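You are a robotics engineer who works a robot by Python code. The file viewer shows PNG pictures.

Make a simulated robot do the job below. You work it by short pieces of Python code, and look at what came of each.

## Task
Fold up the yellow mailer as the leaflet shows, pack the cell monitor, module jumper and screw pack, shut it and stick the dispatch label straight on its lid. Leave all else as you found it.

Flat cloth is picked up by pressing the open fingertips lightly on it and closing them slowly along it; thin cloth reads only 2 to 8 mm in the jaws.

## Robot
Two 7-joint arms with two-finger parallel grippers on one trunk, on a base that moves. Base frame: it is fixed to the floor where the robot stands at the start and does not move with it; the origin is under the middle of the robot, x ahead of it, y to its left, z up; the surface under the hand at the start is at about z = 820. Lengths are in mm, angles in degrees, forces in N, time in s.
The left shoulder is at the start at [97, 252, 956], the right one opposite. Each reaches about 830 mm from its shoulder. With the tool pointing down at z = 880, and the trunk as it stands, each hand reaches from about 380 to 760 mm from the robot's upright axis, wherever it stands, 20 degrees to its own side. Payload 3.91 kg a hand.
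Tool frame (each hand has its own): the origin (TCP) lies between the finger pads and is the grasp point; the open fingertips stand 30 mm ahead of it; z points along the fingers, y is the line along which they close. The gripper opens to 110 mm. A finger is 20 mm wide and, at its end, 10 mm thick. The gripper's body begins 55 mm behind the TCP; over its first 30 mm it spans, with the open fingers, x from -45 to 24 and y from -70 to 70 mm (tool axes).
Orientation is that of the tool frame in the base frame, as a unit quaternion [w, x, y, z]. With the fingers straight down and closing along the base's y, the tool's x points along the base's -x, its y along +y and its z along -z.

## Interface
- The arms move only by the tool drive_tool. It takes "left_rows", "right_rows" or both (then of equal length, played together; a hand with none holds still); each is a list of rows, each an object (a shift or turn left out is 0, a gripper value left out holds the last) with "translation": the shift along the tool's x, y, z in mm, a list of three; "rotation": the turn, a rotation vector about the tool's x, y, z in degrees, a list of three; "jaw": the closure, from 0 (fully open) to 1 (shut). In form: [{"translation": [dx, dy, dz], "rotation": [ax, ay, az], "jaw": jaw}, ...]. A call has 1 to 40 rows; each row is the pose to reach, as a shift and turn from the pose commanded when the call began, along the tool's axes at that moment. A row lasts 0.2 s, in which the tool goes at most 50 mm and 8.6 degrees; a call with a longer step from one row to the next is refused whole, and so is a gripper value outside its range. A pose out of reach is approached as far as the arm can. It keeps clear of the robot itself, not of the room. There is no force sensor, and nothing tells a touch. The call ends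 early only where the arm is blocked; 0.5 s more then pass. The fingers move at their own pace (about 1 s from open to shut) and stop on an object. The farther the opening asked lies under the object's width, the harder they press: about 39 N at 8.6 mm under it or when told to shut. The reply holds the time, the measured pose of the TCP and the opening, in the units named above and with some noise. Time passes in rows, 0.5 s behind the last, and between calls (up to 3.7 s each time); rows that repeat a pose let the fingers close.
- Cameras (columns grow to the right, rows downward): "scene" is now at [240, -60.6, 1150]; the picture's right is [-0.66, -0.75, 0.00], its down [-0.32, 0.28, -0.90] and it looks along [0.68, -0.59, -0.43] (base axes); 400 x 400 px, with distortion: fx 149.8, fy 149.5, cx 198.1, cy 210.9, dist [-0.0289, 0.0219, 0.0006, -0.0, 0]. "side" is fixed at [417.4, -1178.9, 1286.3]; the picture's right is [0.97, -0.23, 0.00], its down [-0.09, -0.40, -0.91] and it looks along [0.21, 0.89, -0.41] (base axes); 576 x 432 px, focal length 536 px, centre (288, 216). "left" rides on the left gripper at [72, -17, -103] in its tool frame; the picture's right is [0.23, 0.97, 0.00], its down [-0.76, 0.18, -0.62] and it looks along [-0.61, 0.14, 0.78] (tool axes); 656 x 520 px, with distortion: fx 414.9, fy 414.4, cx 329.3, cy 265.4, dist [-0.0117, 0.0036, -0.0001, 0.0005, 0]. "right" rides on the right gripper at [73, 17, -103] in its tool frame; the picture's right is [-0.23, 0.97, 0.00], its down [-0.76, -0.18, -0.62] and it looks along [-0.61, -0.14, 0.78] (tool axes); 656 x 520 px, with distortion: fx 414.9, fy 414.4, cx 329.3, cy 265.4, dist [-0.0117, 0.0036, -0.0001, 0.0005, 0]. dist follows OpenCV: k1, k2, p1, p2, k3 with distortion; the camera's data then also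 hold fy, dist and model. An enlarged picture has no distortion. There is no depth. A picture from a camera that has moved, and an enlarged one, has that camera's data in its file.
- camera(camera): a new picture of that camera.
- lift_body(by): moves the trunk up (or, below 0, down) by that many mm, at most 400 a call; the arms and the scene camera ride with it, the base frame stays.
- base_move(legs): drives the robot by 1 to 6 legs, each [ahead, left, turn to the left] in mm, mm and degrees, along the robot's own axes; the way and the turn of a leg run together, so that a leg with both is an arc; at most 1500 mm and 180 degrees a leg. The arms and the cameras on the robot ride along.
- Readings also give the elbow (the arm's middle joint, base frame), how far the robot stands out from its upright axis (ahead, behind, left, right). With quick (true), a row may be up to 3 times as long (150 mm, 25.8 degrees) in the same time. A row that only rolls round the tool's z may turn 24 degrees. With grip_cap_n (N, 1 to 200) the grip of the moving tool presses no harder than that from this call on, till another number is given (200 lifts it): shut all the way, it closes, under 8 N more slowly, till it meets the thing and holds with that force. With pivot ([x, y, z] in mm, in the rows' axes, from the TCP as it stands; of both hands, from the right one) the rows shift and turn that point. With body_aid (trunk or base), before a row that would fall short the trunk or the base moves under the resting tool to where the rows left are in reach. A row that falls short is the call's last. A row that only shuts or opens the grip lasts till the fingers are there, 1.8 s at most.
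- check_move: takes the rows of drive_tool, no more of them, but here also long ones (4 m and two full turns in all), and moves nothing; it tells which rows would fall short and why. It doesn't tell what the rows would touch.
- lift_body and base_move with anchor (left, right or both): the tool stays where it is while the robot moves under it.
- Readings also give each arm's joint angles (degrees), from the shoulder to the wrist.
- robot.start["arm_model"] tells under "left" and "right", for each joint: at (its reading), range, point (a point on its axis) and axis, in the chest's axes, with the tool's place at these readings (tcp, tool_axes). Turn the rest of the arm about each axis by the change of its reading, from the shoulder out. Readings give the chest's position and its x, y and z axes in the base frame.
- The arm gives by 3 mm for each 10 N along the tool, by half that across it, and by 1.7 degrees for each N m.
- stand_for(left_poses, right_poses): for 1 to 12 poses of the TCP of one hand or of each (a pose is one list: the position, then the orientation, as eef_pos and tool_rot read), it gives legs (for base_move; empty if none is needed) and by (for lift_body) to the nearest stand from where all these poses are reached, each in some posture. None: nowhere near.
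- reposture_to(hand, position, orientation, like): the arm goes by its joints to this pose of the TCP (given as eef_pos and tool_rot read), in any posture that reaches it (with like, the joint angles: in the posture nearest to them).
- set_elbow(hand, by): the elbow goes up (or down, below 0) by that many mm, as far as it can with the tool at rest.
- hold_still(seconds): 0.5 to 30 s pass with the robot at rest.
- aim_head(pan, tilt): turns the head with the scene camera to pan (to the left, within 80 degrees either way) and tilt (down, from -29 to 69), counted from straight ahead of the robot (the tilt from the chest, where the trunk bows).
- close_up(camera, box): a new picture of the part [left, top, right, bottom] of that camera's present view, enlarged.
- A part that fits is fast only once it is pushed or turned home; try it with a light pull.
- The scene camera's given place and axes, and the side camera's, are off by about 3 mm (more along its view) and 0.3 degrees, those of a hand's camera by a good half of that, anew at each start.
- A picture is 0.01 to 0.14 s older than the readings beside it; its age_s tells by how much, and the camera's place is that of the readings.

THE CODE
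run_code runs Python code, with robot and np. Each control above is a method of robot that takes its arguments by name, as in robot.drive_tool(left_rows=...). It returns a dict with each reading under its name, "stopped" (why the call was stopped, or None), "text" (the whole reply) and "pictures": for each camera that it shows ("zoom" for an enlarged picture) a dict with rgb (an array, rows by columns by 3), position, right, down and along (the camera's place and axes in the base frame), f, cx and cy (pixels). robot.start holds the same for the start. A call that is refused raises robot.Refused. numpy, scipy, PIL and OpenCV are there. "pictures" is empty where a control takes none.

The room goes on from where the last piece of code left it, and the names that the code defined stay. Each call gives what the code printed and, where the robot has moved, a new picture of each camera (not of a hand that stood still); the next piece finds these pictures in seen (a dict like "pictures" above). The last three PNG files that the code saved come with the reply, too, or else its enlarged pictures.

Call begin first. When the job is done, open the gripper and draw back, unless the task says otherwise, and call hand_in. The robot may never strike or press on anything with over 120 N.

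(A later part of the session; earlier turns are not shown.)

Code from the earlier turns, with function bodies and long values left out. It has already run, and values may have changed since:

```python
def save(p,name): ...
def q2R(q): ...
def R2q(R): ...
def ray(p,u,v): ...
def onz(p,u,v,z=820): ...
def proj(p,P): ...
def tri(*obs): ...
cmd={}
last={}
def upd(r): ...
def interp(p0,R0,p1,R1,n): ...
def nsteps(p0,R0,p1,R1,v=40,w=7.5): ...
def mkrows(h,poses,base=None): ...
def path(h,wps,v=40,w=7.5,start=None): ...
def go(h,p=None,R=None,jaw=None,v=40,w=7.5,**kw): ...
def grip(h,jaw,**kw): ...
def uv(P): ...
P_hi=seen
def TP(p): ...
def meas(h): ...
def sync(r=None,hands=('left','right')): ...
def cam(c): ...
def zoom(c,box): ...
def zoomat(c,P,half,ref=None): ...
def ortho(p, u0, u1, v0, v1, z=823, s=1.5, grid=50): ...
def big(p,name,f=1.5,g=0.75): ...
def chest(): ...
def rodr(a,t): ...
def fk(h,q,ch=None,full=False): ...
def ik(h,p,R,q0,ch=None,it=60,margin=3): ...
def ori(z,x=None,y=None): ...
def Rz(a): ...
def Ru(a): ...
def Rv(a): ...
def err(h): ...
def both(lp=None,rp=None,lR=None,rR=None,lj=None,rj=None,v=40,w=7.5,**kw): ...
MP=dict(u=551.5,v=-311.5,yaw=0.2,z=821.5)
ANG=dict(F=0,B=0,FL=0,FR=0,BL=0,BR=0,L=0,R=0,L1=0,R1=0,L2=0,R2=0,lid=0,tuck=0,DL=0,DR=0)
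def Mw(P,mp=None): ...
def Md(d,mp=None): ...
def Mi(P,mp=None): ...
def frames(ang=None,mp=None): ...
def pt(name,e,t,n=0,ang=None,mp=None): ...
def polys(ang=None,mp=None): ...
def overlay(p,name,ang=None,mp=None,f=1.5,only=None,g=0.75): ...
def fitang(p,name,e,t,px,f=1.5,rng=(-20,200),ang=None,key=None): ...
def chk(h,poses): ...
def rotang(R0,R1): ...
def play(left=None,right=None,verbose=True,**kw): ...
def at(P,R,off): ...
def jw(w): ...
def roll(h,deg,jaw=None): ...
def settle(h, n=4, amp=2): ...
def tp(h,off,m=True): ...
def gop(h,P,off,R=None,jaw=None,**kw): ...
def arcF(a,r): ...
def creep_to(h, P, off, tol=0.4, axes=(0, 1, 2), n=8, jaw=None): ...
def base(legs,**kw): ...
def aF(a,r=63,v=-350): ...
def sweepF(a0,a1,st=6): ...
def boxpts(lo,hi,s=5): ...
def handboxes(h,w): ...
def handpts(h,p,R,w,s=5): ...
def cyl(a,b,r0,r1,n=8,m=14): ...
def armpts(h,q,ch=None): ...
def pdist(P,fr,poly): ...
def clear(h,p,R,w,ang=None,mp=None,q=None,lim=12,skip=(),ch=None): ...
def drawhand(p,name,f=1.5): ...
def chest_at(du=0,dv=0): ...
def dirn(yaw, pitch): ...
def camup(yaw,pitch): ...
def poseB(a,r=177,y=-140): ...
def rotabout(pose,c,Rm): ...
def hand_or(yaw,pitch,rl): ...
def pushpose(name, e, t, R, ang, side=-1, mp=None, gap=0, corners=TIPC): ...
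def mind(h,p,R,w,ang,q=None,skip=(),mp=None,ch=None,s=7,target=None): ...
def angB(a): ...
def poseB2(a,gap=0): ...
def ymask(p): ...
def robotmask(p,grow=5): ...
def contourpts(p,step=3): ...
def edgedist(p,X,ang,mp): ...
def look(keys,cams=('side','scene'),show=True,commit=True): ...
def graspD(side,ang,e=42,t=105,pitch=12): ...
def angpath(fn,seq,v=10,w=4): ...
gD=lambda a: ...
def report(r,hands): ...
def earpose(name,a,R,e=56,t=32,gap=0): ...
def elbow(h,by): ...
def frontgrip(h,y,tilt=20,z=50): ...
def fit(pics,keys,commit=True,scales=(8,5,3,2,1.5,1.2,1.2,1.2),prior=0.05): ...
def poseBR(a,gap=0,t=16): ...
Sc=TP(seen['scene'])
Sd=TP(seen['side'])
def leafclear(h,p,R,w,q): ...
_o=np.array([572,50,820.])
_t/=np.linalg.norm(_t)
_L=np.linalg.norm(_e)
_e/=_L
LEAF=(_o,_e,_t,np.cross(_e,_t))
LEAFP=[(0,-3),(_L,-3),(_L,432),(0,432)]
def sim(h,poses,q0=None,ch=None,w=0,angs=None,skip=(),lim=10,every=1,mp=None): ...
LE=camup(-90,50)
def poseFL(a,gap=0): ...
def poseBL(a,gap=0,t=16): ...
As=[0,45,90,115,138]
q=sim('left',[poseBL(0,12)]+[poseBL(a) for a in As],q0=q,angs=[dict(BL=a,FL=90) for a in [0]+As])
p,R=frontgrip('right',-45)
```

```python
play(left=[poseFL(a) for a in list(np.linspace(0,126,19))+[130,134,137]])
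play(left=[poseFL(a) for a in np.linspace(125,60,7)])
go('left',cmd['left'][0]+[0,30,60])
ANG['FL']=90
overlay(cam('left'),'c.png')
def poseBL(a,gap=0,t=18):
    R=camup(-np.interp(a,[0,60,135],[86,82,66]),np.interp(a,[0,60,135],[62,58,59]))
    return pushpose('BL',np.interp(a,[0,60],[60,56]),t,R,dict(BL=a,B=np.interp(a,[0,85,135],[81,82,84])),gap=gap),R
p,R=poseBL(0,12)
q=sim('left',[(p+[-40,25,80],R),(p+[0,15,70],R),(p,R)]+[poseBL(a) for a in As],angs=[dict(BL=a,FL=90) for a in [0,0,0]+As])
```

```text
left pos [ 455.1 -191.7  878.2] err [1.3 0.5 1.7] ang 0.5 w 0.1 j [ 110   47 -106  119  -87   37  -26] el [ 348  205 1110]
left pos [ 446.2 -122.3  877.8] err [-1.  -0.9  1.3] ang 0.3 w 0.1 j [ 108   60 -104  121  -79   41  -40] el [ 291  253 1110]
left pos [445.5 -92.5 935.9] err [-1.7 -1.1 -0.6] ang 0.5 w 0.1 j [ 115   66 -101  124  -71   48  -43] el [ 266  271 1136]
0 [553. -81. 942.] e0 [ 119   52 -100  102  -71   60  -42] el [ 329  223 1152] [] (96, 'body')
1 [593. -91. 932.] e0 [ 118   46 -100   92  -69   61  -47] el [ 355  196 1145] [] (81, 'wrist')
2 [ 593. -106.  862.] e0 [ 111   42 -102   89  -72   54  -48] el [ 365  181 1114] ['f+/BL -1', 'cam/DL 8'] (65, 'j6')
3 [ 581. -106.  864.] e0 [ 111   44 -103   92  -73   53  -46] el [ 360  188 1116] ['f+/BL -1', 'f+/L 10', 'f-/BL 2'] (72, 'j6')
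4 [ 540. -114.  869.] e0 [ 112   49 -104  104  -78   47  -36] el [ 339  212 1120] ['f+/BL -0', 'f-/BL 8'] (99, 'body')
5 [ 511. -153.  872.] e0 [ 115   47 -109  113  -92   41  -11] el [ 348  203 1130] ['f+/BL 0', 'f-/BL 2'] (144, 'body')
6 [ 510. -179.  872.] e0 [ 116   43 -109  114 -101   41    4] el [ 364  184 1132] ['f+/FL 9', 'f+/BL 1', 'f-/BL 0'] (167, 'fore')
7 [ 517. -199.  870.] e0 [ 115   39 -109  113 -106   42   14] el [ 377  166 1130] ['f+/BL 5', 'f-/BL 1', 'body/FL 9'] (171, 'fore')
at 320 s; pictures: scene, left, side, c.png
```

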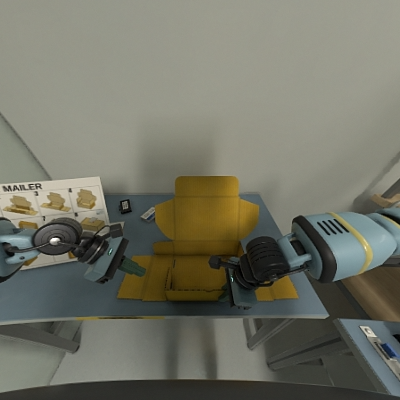

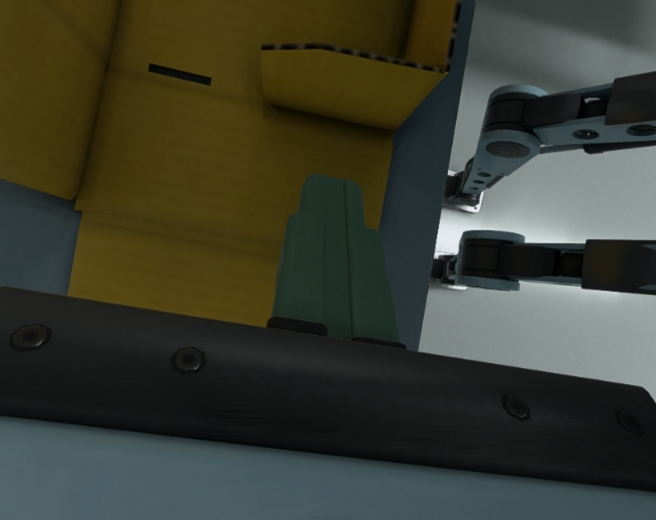

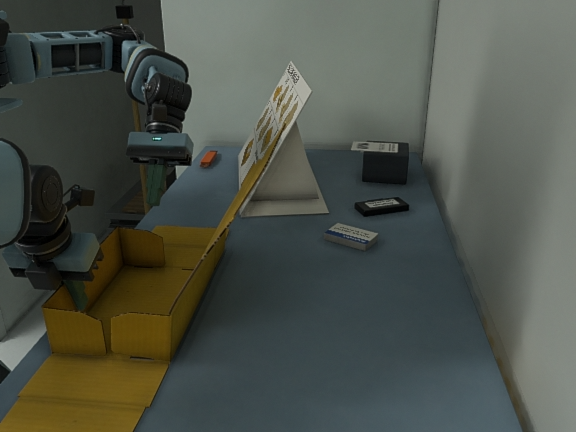

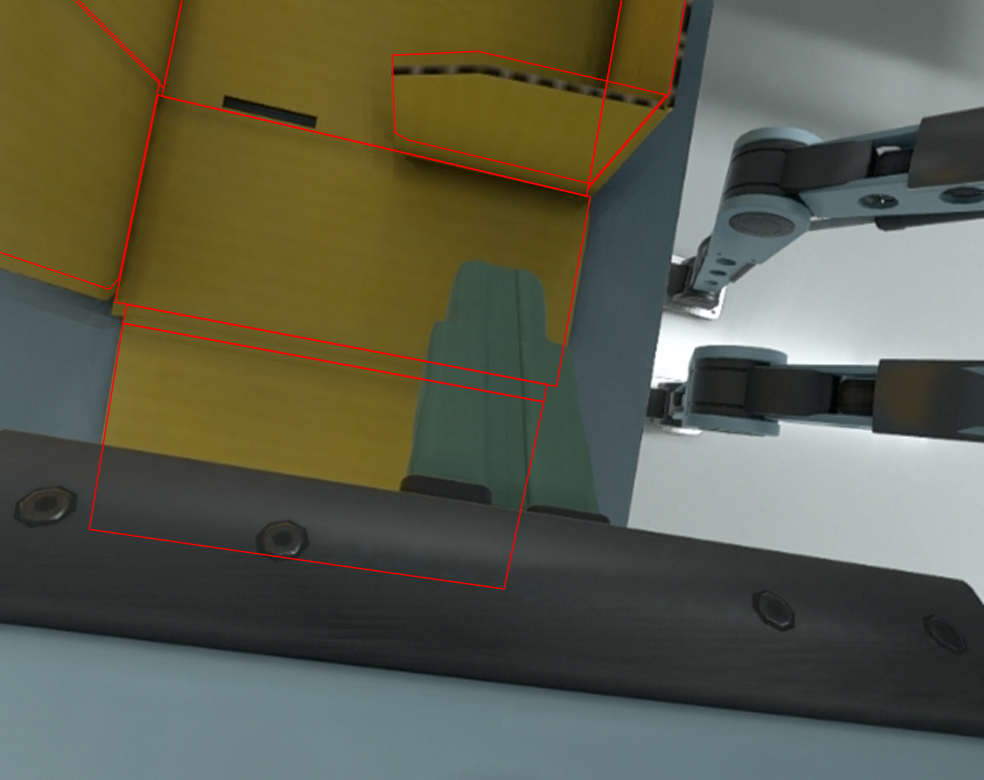

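```python
def poseBL(a,gap=0,t=18):
    R=camup(-np.interp(a,[0,60,135],[88,82,66]),np.interp(a,[0,60,135],[55,57,59]))
    return pushpose('BL',np.interp(a,[0,60],[63,56]),t,R,dict(BL=a,B=np.interp(a,[0,85,135],[81,82,84])),gap=gap),R
p,R=poseBL(0,18)
W=[(p+[-70,35,20],R),(p+[-30,35,10],R),(p+[-3,25,8],R),(p,R)]
q=sim('left',W+[poseBL(0)],angs=[dict(BL=0,FL=90)]*5,lim=15)
```

```text
0 [530. -65. 879.] e0 [ 110   57 -101  103  -68   51  -54] el [ 305  243 1117] [] (63, 'body')
1 [570. -65. 869.] e0 [ 109   52 -100   93  -64   53  -60] el [ 328  222 1109] ['f+/BL 10', 'f-/BL 10'] (38, 'wrist')
2 [597. -75. 867.] e0 [108  47 -99  86 -63  54 -62] el [ 347  202 1105] ['f+/BL 14'] (19, 'j6')
3 [ 600. -100.  859.] e0 [ 108   44 -100   85  -64   52  -60] el [ 359  187 1101] ['f+/BL 6', 'f+/table 9', 'f-/table 9', 'cam/DL 9'] (32, 'j6')
4 [ 582. -100.  862.] e0 [ 109   46 -101   90  -65   51  -57] el [ 350  198 1105] ['f+/BL -1', 'f+/L 9', 'f+/L1 15', 'f+/table 12', 'f-/BL 4', 'f-/L 15', 'f-/table 12'] (45, 'j6')
at 320 s; pictures: none, as the robot has not moved
```

```python
def guard(h,poses,w=0,minleaf=22):
    q=np.array(last[h+'_joint angles'],float); m=(999,'')
    for ps in poses:
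        q,e=ik(h,ps[0],ps[1],q); m=min(m,leafclear(h,ps[0],ps[1],w,q))
    print('leaf clearance',m)
    if m[0]<minleaf: raise RuntimeError('too near the leaflet')
    return poses
W=[(p+[-60,5,80],R),(p+[0,5,75],R),(p,R)]
q=sim('left',W,angs=[dict(BL=0,FL=90)]*3,lim=12)
play(left=guard('left',path('left',W,v=20)))
play(left=[poseBL(a) for a in list(np.linspace(0,126,19))+[130,134,137]])
play(left=[poseBL(a) for a in np.linspace(125,60,7)])
go('left',cmd['left'][0]+[-30,40,80])
ANG['BL']=90
pics=look(['u','v','yaw','B','lid'],('side','scene','left'))
```

```text
0 [540. -95. 939.] e0 [116  54 -99 104 -67  55 -47] el [ 321  231 1140] [] (102, 'body')
1 [600. -95. 934.] e0 [115  46 -97  89 -62  59 -55] el [ 352  199 1134] [] (62, 'j6')
2 [ 600. -100.  859.] e0 [107  44 -99  85 -64  53 -60] el [ 358  187 1099] ['f+/BL 6', 'f+/table 9', 'f-/table 9', 'cam/DL 9'] (32, 'j6')
leaf clearance (32, 'j6')
left pos [599.3 -98.6 859.7] err [-0.7  1.   0.5] ang 0.2 w 0.1 j [107  44 -99  85 -64  53 -60] el [ 358  189 1100]
left pos [ 517.2 -197.7  870.9] err [0.6 0.3 0.8] ang 0.6 w 0.1 j [ 114   39 -109  112 -106   42   13] el [ 376  169 1131]
left pos [ 529.7 -122.2  872. ] err [1.9 0.9 1.6] ang 0.3 w 0.1 j [ 114   49 -108  107  -79   43  -33] el [ 339  212 1126]
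left pos [500.2 -83.2 951.4] err [ 2.4 -0.1  1. ] ang 0.3 w 0.1 j [ 122   60 -105  116  -74   52  -33] el [ 289  255 1165]
fit {'u': 487.2, 'v': -301.5, 'yaw': 0.2, 'B': 86.3, 'lid': -29.0} n 517 med 1.01
at 331 s; pictures: scene, left, side, a.png, b.png, c.png
```

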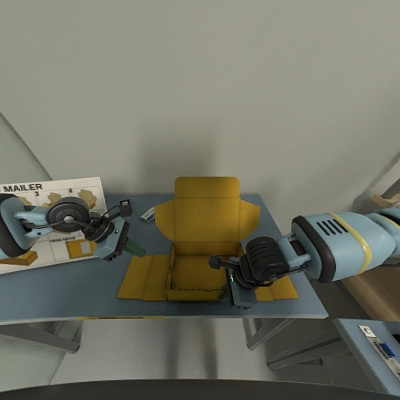

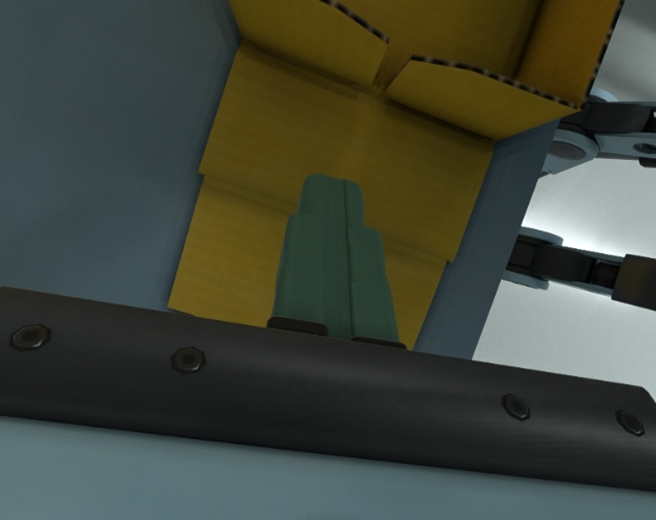

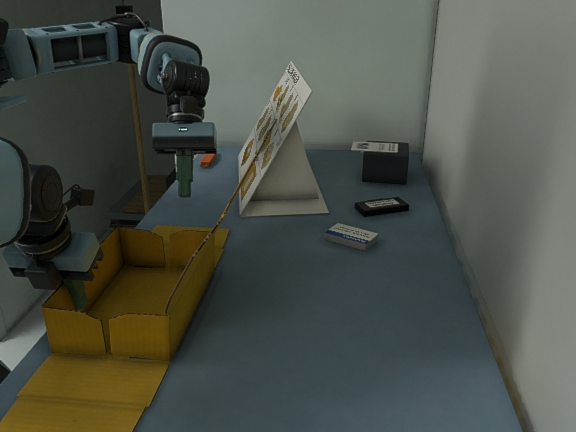

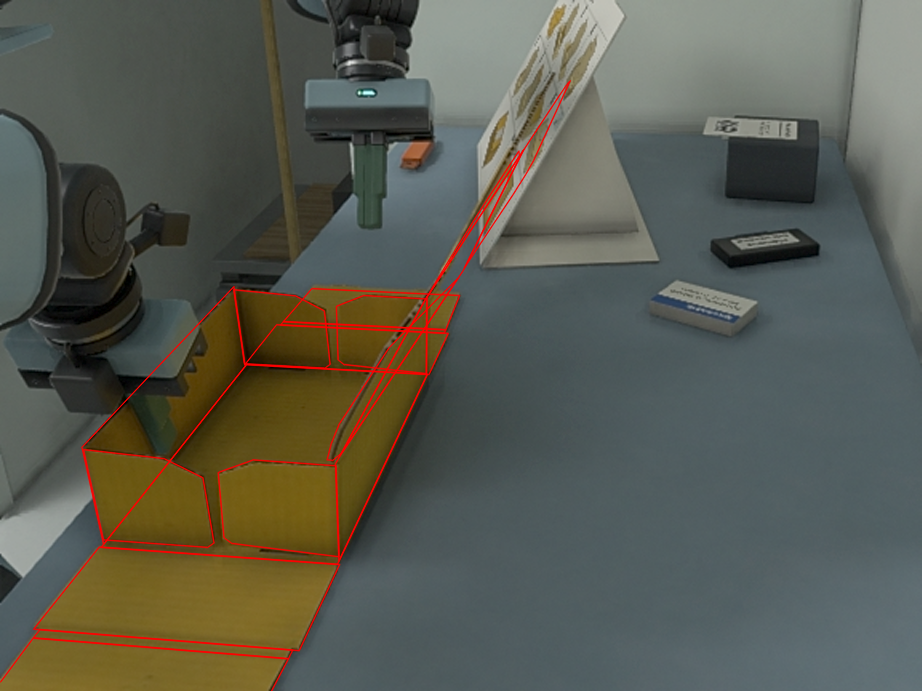

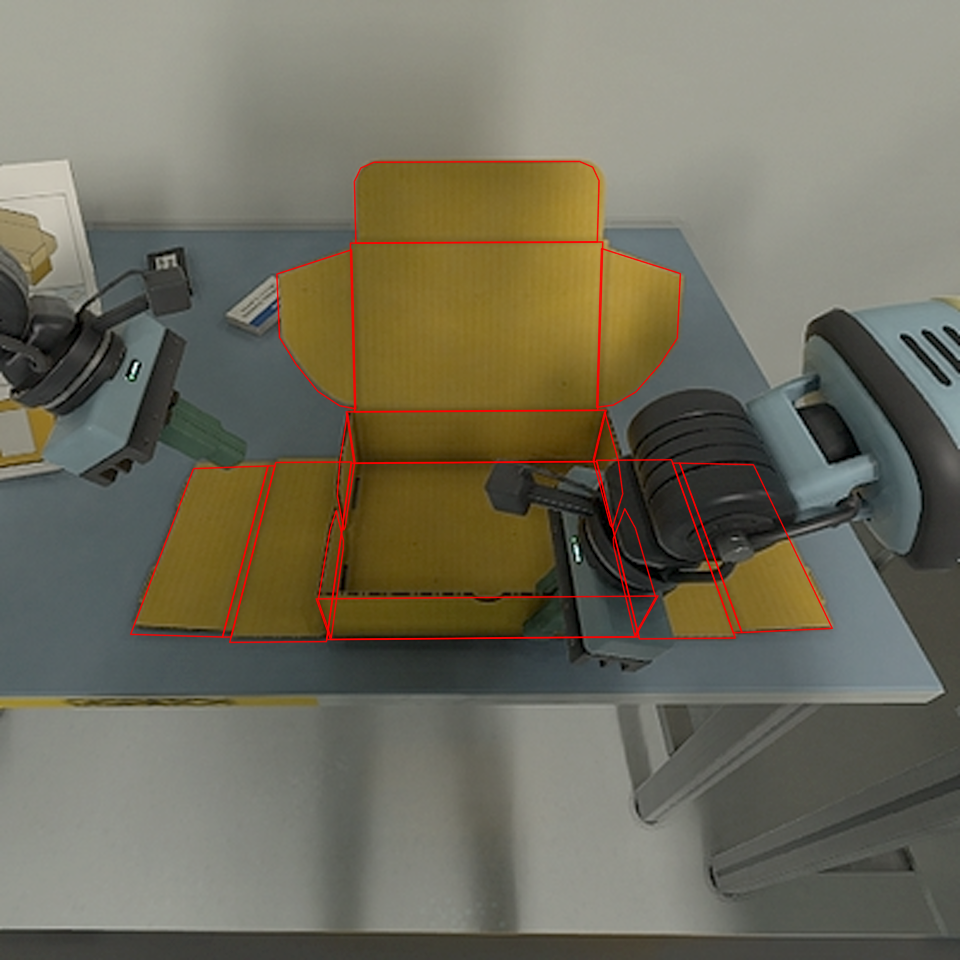

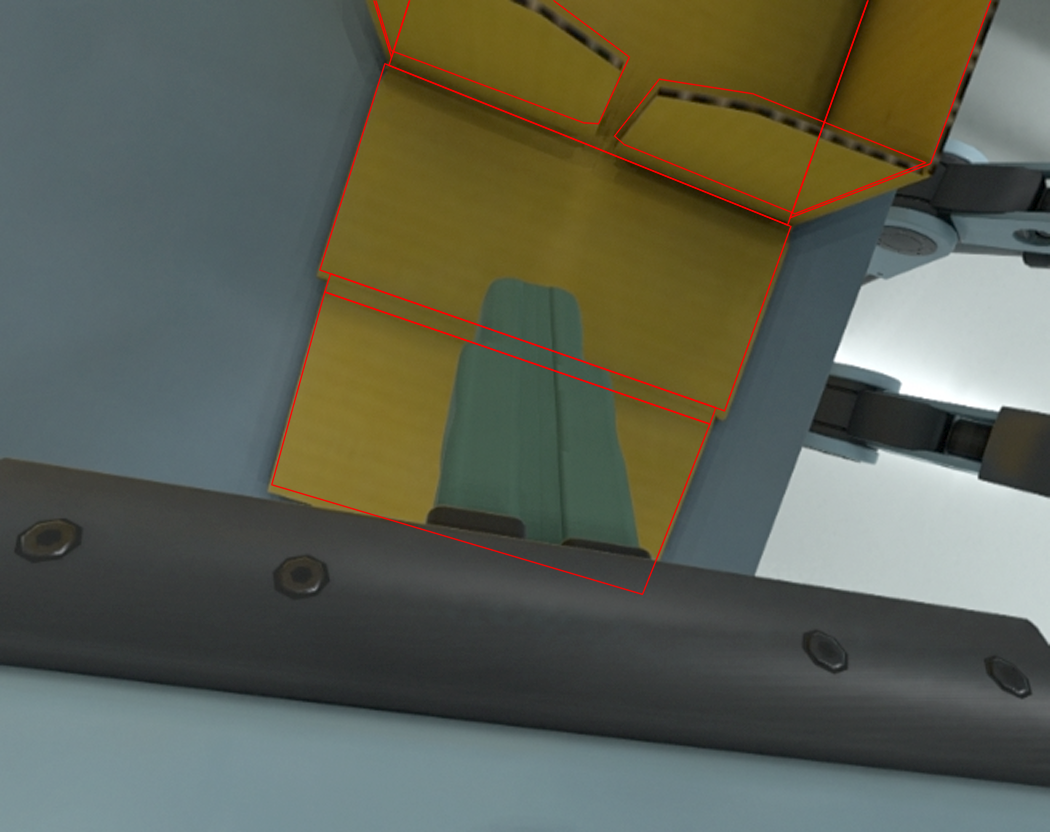

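```python
ANG.update(B=86,lid=-28,FL=89,BL=90)
def angS(s,a): 
    b=np.interp(a,[0,24,90],[0,10,14]); return {s:a,s+'1':b,s+'2':b}
def poseS(s,a,gap=0):
    sg=1 if s=='L' else -1; R=Rz(MP['yaw'])@camup(-sg*np.interp(a,[0,50],[82,90]),35)
    return pushpose(s+'2',50,0,R,angS(s,a),gap=gap),R
def twofinger(s,phi,L=90,eB=55,zA=None,gapA=0,gapB=0,x=0):
    sg=1 if s=='L' else -1; d=np.interp(phi,[0,60,120,180],[0,8,14,0])
    ang={s:L,s+'1':phi/2+d/2,s+'2':phi/2-d/2}
    zA=zA if zA is not None else np.interp(phi,[20,90,135,180],[58,50,35,24])
    A=pt(s,zA,x,-1.5-gapA,ang); B=pt(s+'2',eB,x,-1.5-gapB,ang)
    c=B-A; w=np.linalg.norm(c); c/=w; xt=Md([-1,0,0]); yt=-sg*c; zt=np.cross(xt,yt)
    R=np.stack([xt,yt,zt],1)
    return (A+B)/2-30*zt,R,w,ang
As=[8,20,40,60,90]
q=sim('left',[poseS('L',a) for a in As],angs=[angS('L',a) for a in As])
PH=[20,45,70,90,115,135,160,180]
TF=[twofinger('L',f) for f in PH]
print([(round(t[2]),round(np.degrees(np.arcsin(-t[1][2,2])))) for t in TF])
q=sim('left',[t[:2] for t in TF],q0=[110,65,-110,125,-70,20,-120],w=[t[2] for t in TF],angs=[t[3] for t in TF],skip=['L','L1','L2'])
```

```text
0 [483. -16. 853.] e0 [  97   71 -100  105  -40   40  -88] el [ 229  285 1097] ['f+/L2 -1', 'f+/table 7', 'f-/L2 -1', 'f-/table 7'] (51, 'body')
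1 [484. -25. 889.] e0 [102  72 -99 108 -42  43 -82] el [ 229  287 1109] ['f+/L2 -1', 'f-/L2 0'] (68, 'body')
2 [485. -54. 933.] e0 [108  70 -99 111 -44  46 -74] el [ 243  282 1121] ['f+/L2 0', 'f-/L2 0'] (96, 'body')
3 [486. -97. 961.] e0 [112  65 -98 114 -47  44 -66] el [ 268  269 1129] ['f+/L2 -0', 'f-/L2 -0'] (123, 'body')
4 [ 487. -174.  968.] e0 [ 115   55 -101  116  -54   35  -53] el [ 318  234 1136] ['f+/L2 -0', 'f-/L2 -0'] (154, 'j6')
[(81, 14), (81, 32), (76, 48), (70, 62), (61, 74), (49, 82), (29, 87), (10, 81)]
0 [ 487. -155.  926.] e0 [  71   55  -63  108  -44   43 -169] el [ 260  238 1005] ['f+/FL 3', 'f+/BL 4'] (86, 'j6')
1 [ 487. -170.  927.] e0 [  89   55  -77  113  -65   42 -144] el [ 296  234 1052] ['f+/FL 3', 'f+/BL 4'] (125, 'j6')
2 [ 487. -183.  922.] e0 [ 102   49  -88  115  -81   49 -122] el [ 335  212 1089] ['f+/FL 3', 'f+/BL 4'] (166, 'fore')
3 [ 487. -191.  915.] e0 [ 109   42  -93  114  -88   58 -111] el [ 364  182 1111] ['f+/FL 3', 'f+/BL 4'] (179, 'fore')
4 [ 487. -195.  900.] e0 [ 112   35  -97  112  -92   67 -104] el [ 388  148 1124] ['f+/FL 3', 'f+/BL 4'] (186, 'fore')
5 [ 487. -194.  890.] e0 [ 114   31 -100  109  -94   73 -101] el [ 401  124 1131] ['f+/FL 3', 'f+/BL 4'] (192, 'fore')
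6 [ 487. -190.  880.] e0 [ 116   25 -103  106  -94   80  -98] el [ 415   91 1139] ['f+/FL 1', 'f+/BL 2'] (202, 'fore')
7 [ 487. -183.  874.] e0 [ 117   22 -105  104  -94   84  -97] el [ 419   79 1142] ['f+/FL -1', 'f+/BL -1', 'f-/FL 4', 'f-/BL 3'] (205, 'fore')
at 331 s; pictures: none, as the robot has not moved
```

```python
RS=poseS('L',0)[1]
play(left=guard('left',path('left',[(at(Mw([0,305,60]),RS,[0,0,30]),RS),(at(Mw([0,305,10]),RS,[0,0,30]),RS)],v=25)))
G0=cmd['right']; piv=Mw([0,-200,-1.5])
play(right=[rotabout(G0,piv,Ru(a)) for a in np.arange(1,6.1,1)])
overlay(cam('left'),'c.png')
big(zoomat('side',Mw([0,250,20]),70),'a.png')
```

```text
leaf clearance (43, 'body')
left pos [481.7  29.3 849.9] err [-0.7  1.4  1.2] ang 0.1 w 0.1 j [ 94  74 -97 101 -36  45 -93] el [ 209  292 1100]
right pos [ 404.  -354.2  888.1] err [-1.6 -0.8  0.7] ang 0.2 w 2.6 j [ 123   41 -116  129  -98   44   -4] el [ 365 -725 1164]
at 334 s; pictures: scene, right, left, side, c.png, a.png
```

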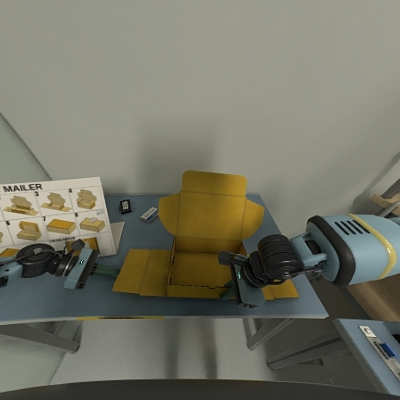

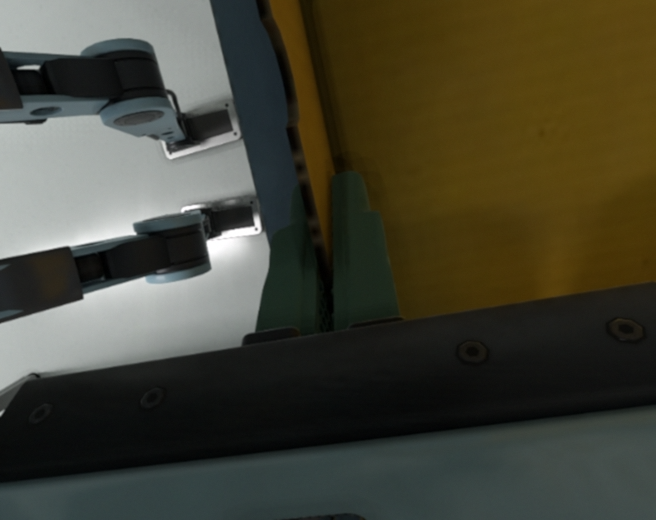

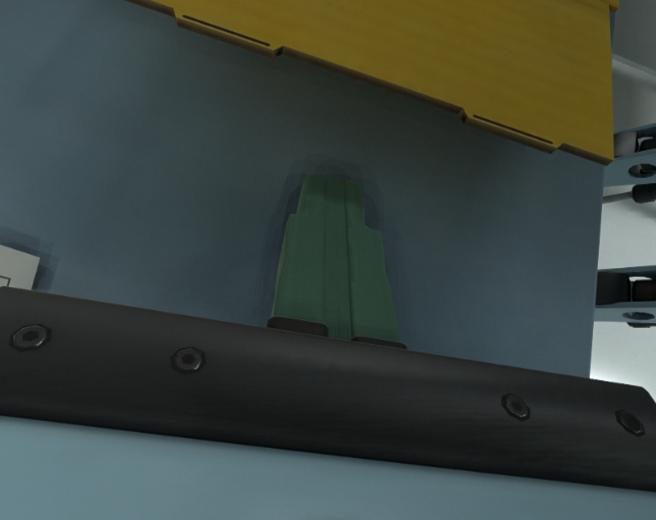

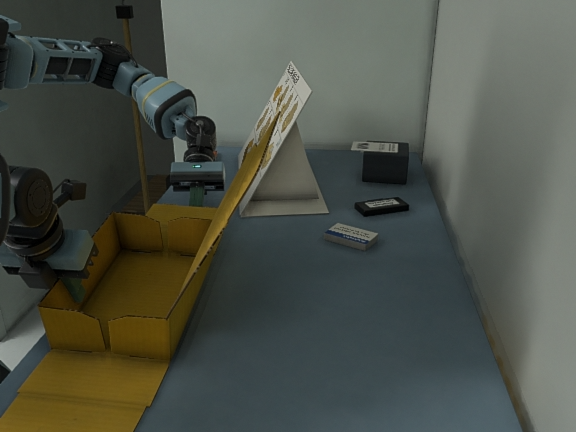

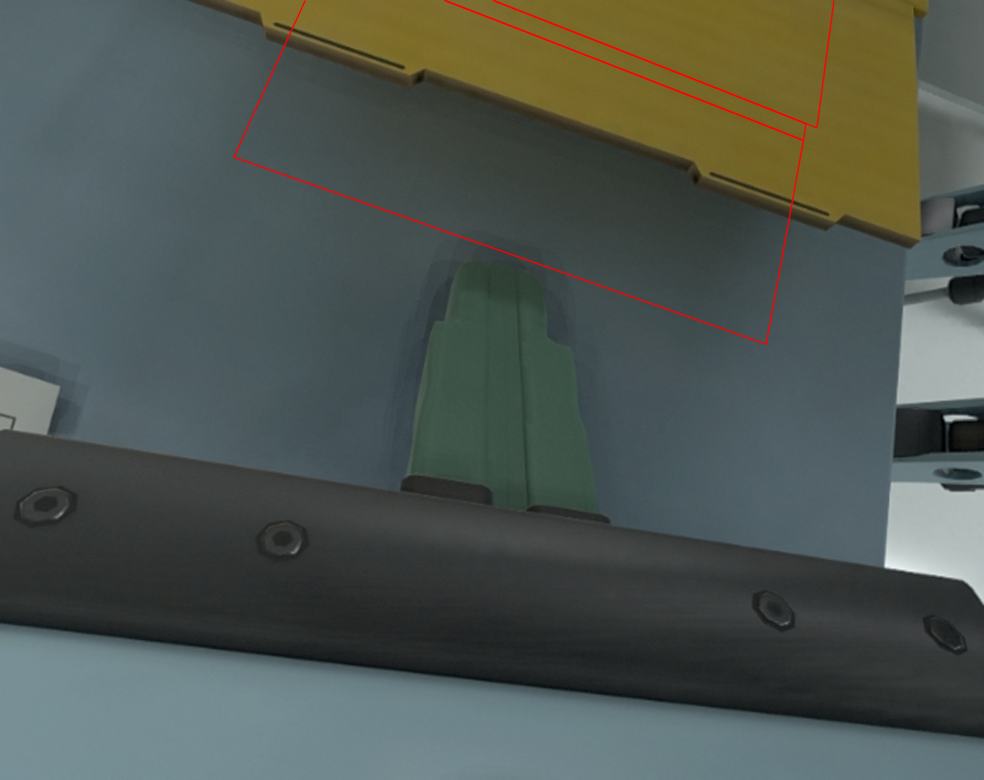

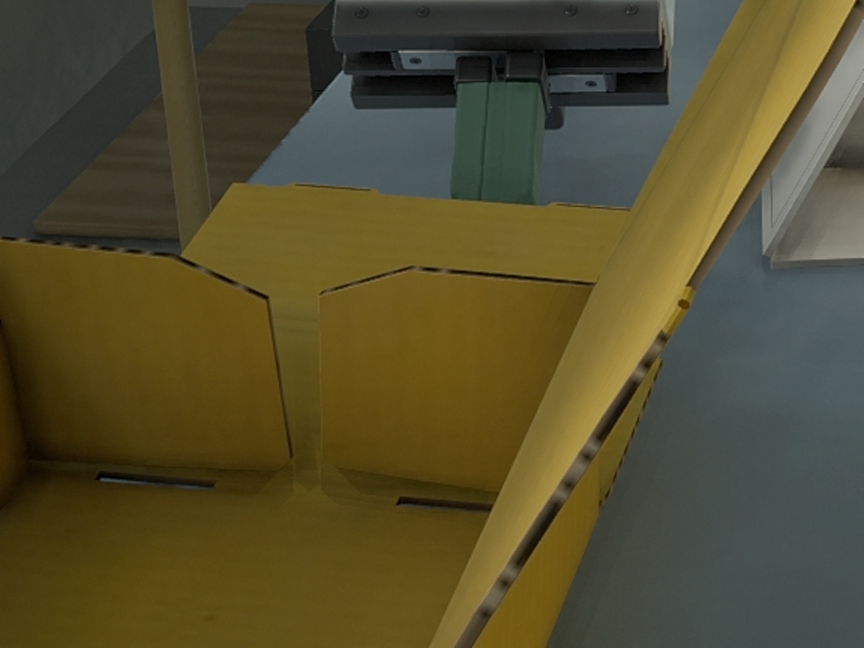

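```python
gop('left',Mw([0,262,10]),[0,0,30],v=12)
play(right=[rotabout(G0,piv,Ru(a)) for a in np.arange(5,-0.1,-1)])
play(left=[poseS('L',a) for a in np.linspace(8,60,14)])
overlay(zoomat('scene',Mw([0,80,60]),80),'a.png',angS('L',60),f=2.4)
play(left=[poseS('L',a) for a in np.linspace(64,90,8)])
overlay(zoomat('scene',Mw([0,80,60]),80),'b.png',angS('L',90),f=2.4)
overlay(zoomat('side',Mw([0,120,70]),85),'c.png',angS('L',90),f=1.7)
```

```text
left pos [481.9 -15.4 849.9] err [-0.7 -0.3  1.2] ang 0.2 w 0.1 j [  99   72 -102  106  -40   38  -87] el [ 224  285 1097]
right pos [ 404.6 -347.5  873.5] err [-1.  -0.4  2. ] ang 0.3 w 2.6 j [ 125   35 -118  127  -99   48    2] el [ 385 -699 1173]
left pos [486.8 -97.8 961.8] err [ 0.5 -0.6  0.3] ang 0.4 w 0.1 j [112  65 -99 114 -48  44 -65] el [ 270  269 1132]
left pos [ 486.8 -174.6  969.2] err [ 0.1 -0.9  0.8] ang 0.4 w 0.1 j [ 116   54 -102  116  -54   35  -52] el [ 317  233 1139]
at 342 s; pictures: scene, right, left, side, a.png, b.png, c.png
```

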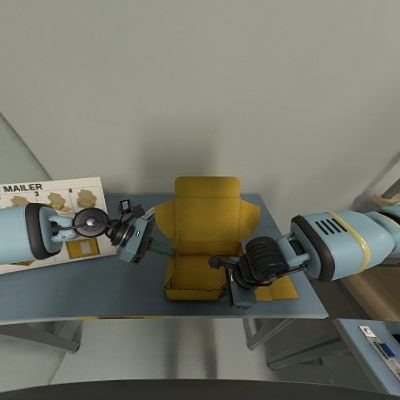

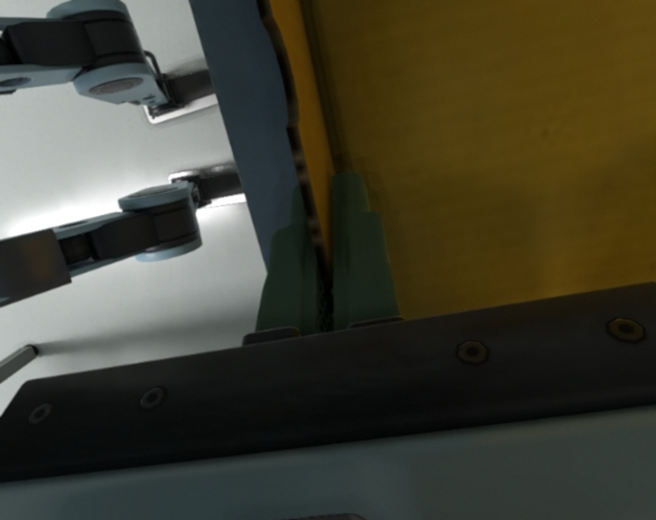

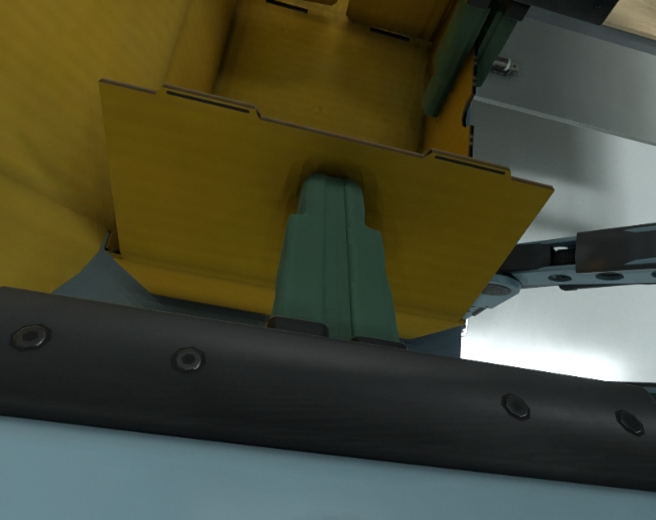

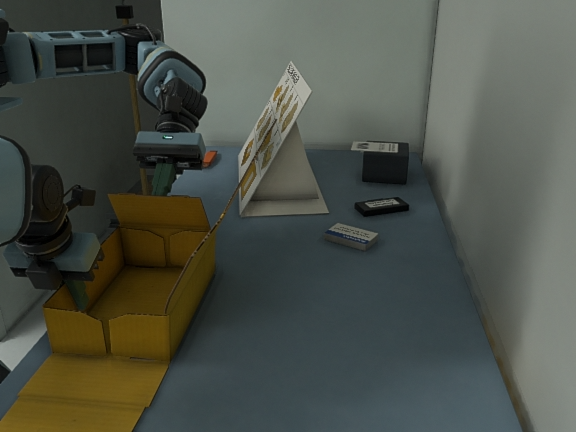

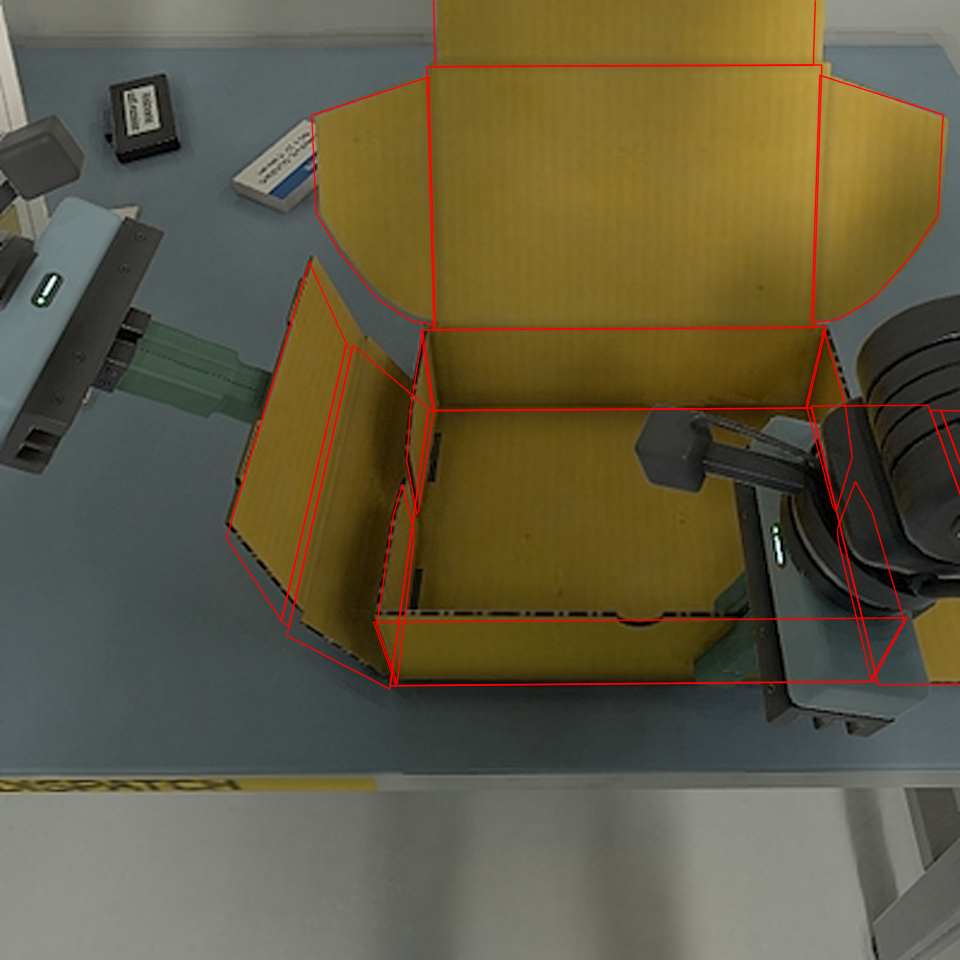

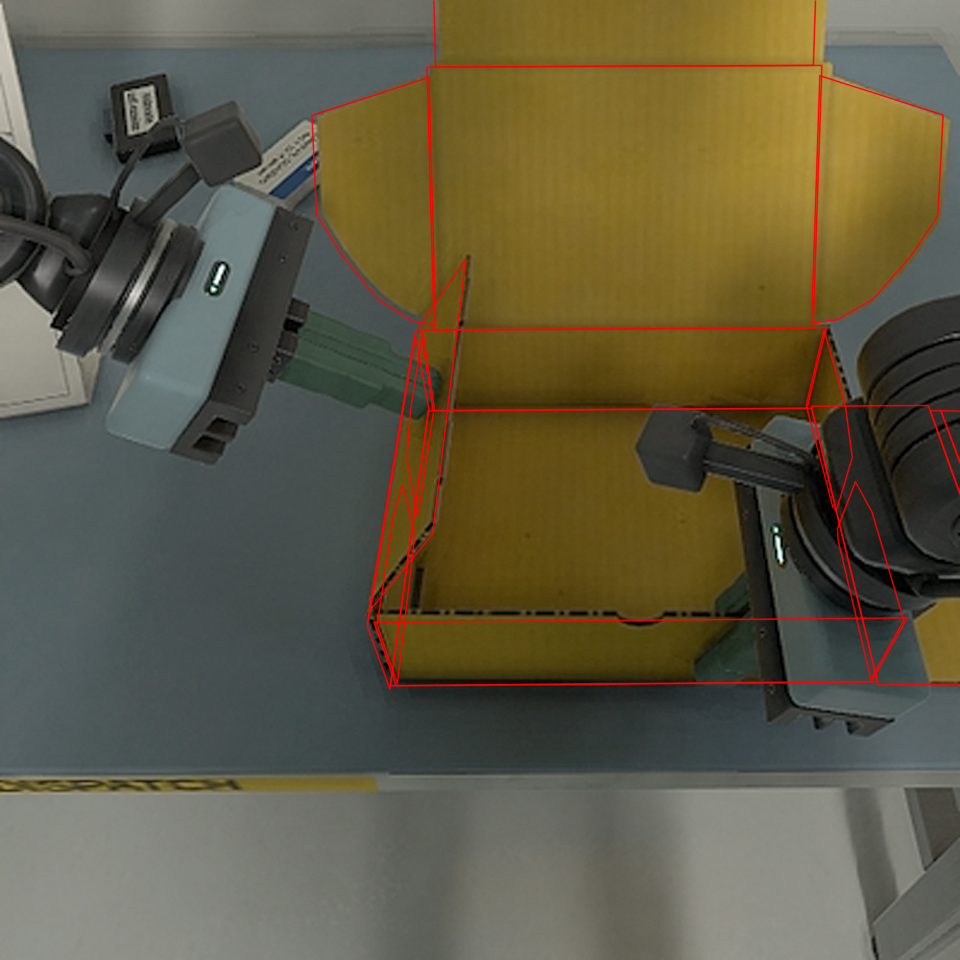

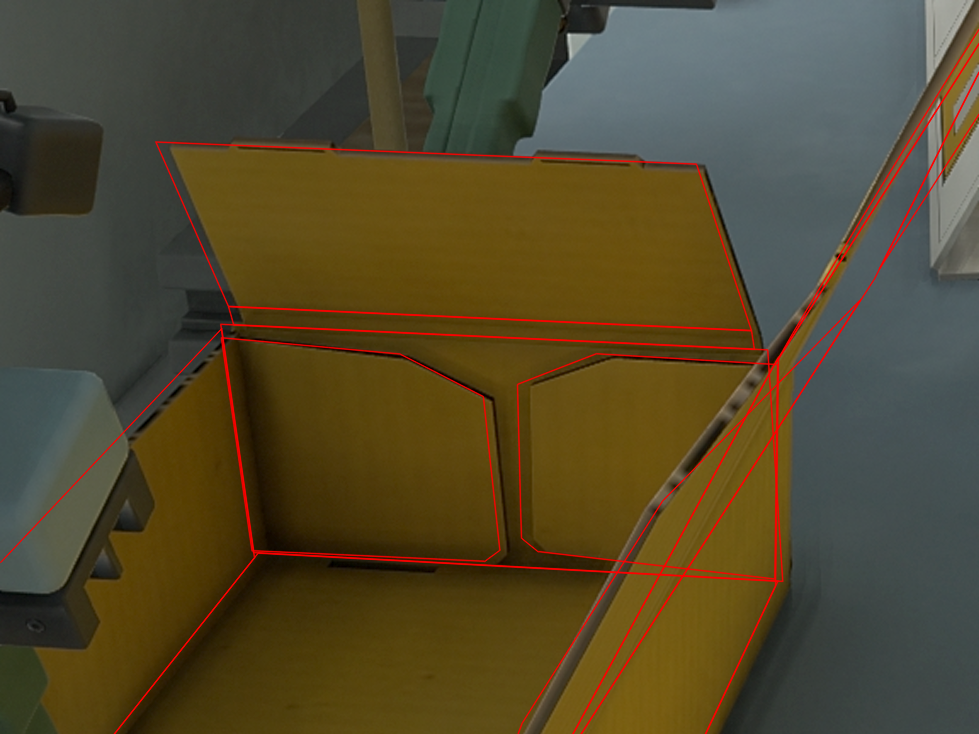

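```python
MP.update(u=488.3,yaw=-0.2)
def angR(s,phi,L=90):
    d=np.interp(phi,[0,60,120,180],[0,8,14,0]); return {s:L,s+'1':phi/2+d/2,s+'2':phi/2-d/2}
def poseRoll(s,phi,gap=0):
    sg=1 if s=='L' else -1; R=Rz(MP['yaw'])@camup(-sg*90,np.interp(phi,[28,100],[35,55]))
    return pushpose(s+'2',52,0,R,angR(s,phi),gap=gap),R
play(left=[poseRoll('L',f) for f in np.linspace(32,100,14)])
overlay(zoomat('scene',Mw([0,80,60]),60),'a.png',angR('L',100),f=2.4)
play(left=[poseRoll('L',f) for f in np.linspace(90,30,6)]+[poseS('L',a) for a in [85,78,70,62,55]])
go('left',cmd['left'][0]+[0,30,10])
ANG.update(angR('L',45,56))
pics=[zoomat('scene',Mw([0,80,60]),70),cam('left')]
fit(pics,['L','L1','L2'])
overlay(pics[0],'b.png',f=2.4);overlay(pics[1],'c.png')
```

```text
left pos [ 488.7 -219.   927.2] err [ 0.1 -2.2  0.3] ang 0.2 w 0.1 j [ 129   37 -118  113  -71   36  -27] el [ 381  159 1196]
left pos [490.  -84.7 956.3] err [1.  0.7 0.3] ang 0.3 w 0.1 j [111  65 -98 112 -46  46 -69] el [ 265  272 1127]
left pos [491.  -54.8 966.2] err [2.  0.7 0.2] ang 0.3 w 0.1 j [111  69 -96 110 -44  51 -72] el [ 246  282 1132]
fit {'L': 56.5, 'L1': 39.3, 'L2': 18.8} n 352 med 1.52
at 349 s; pictures: scene, left, side, a.png, b.png, c.png
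```

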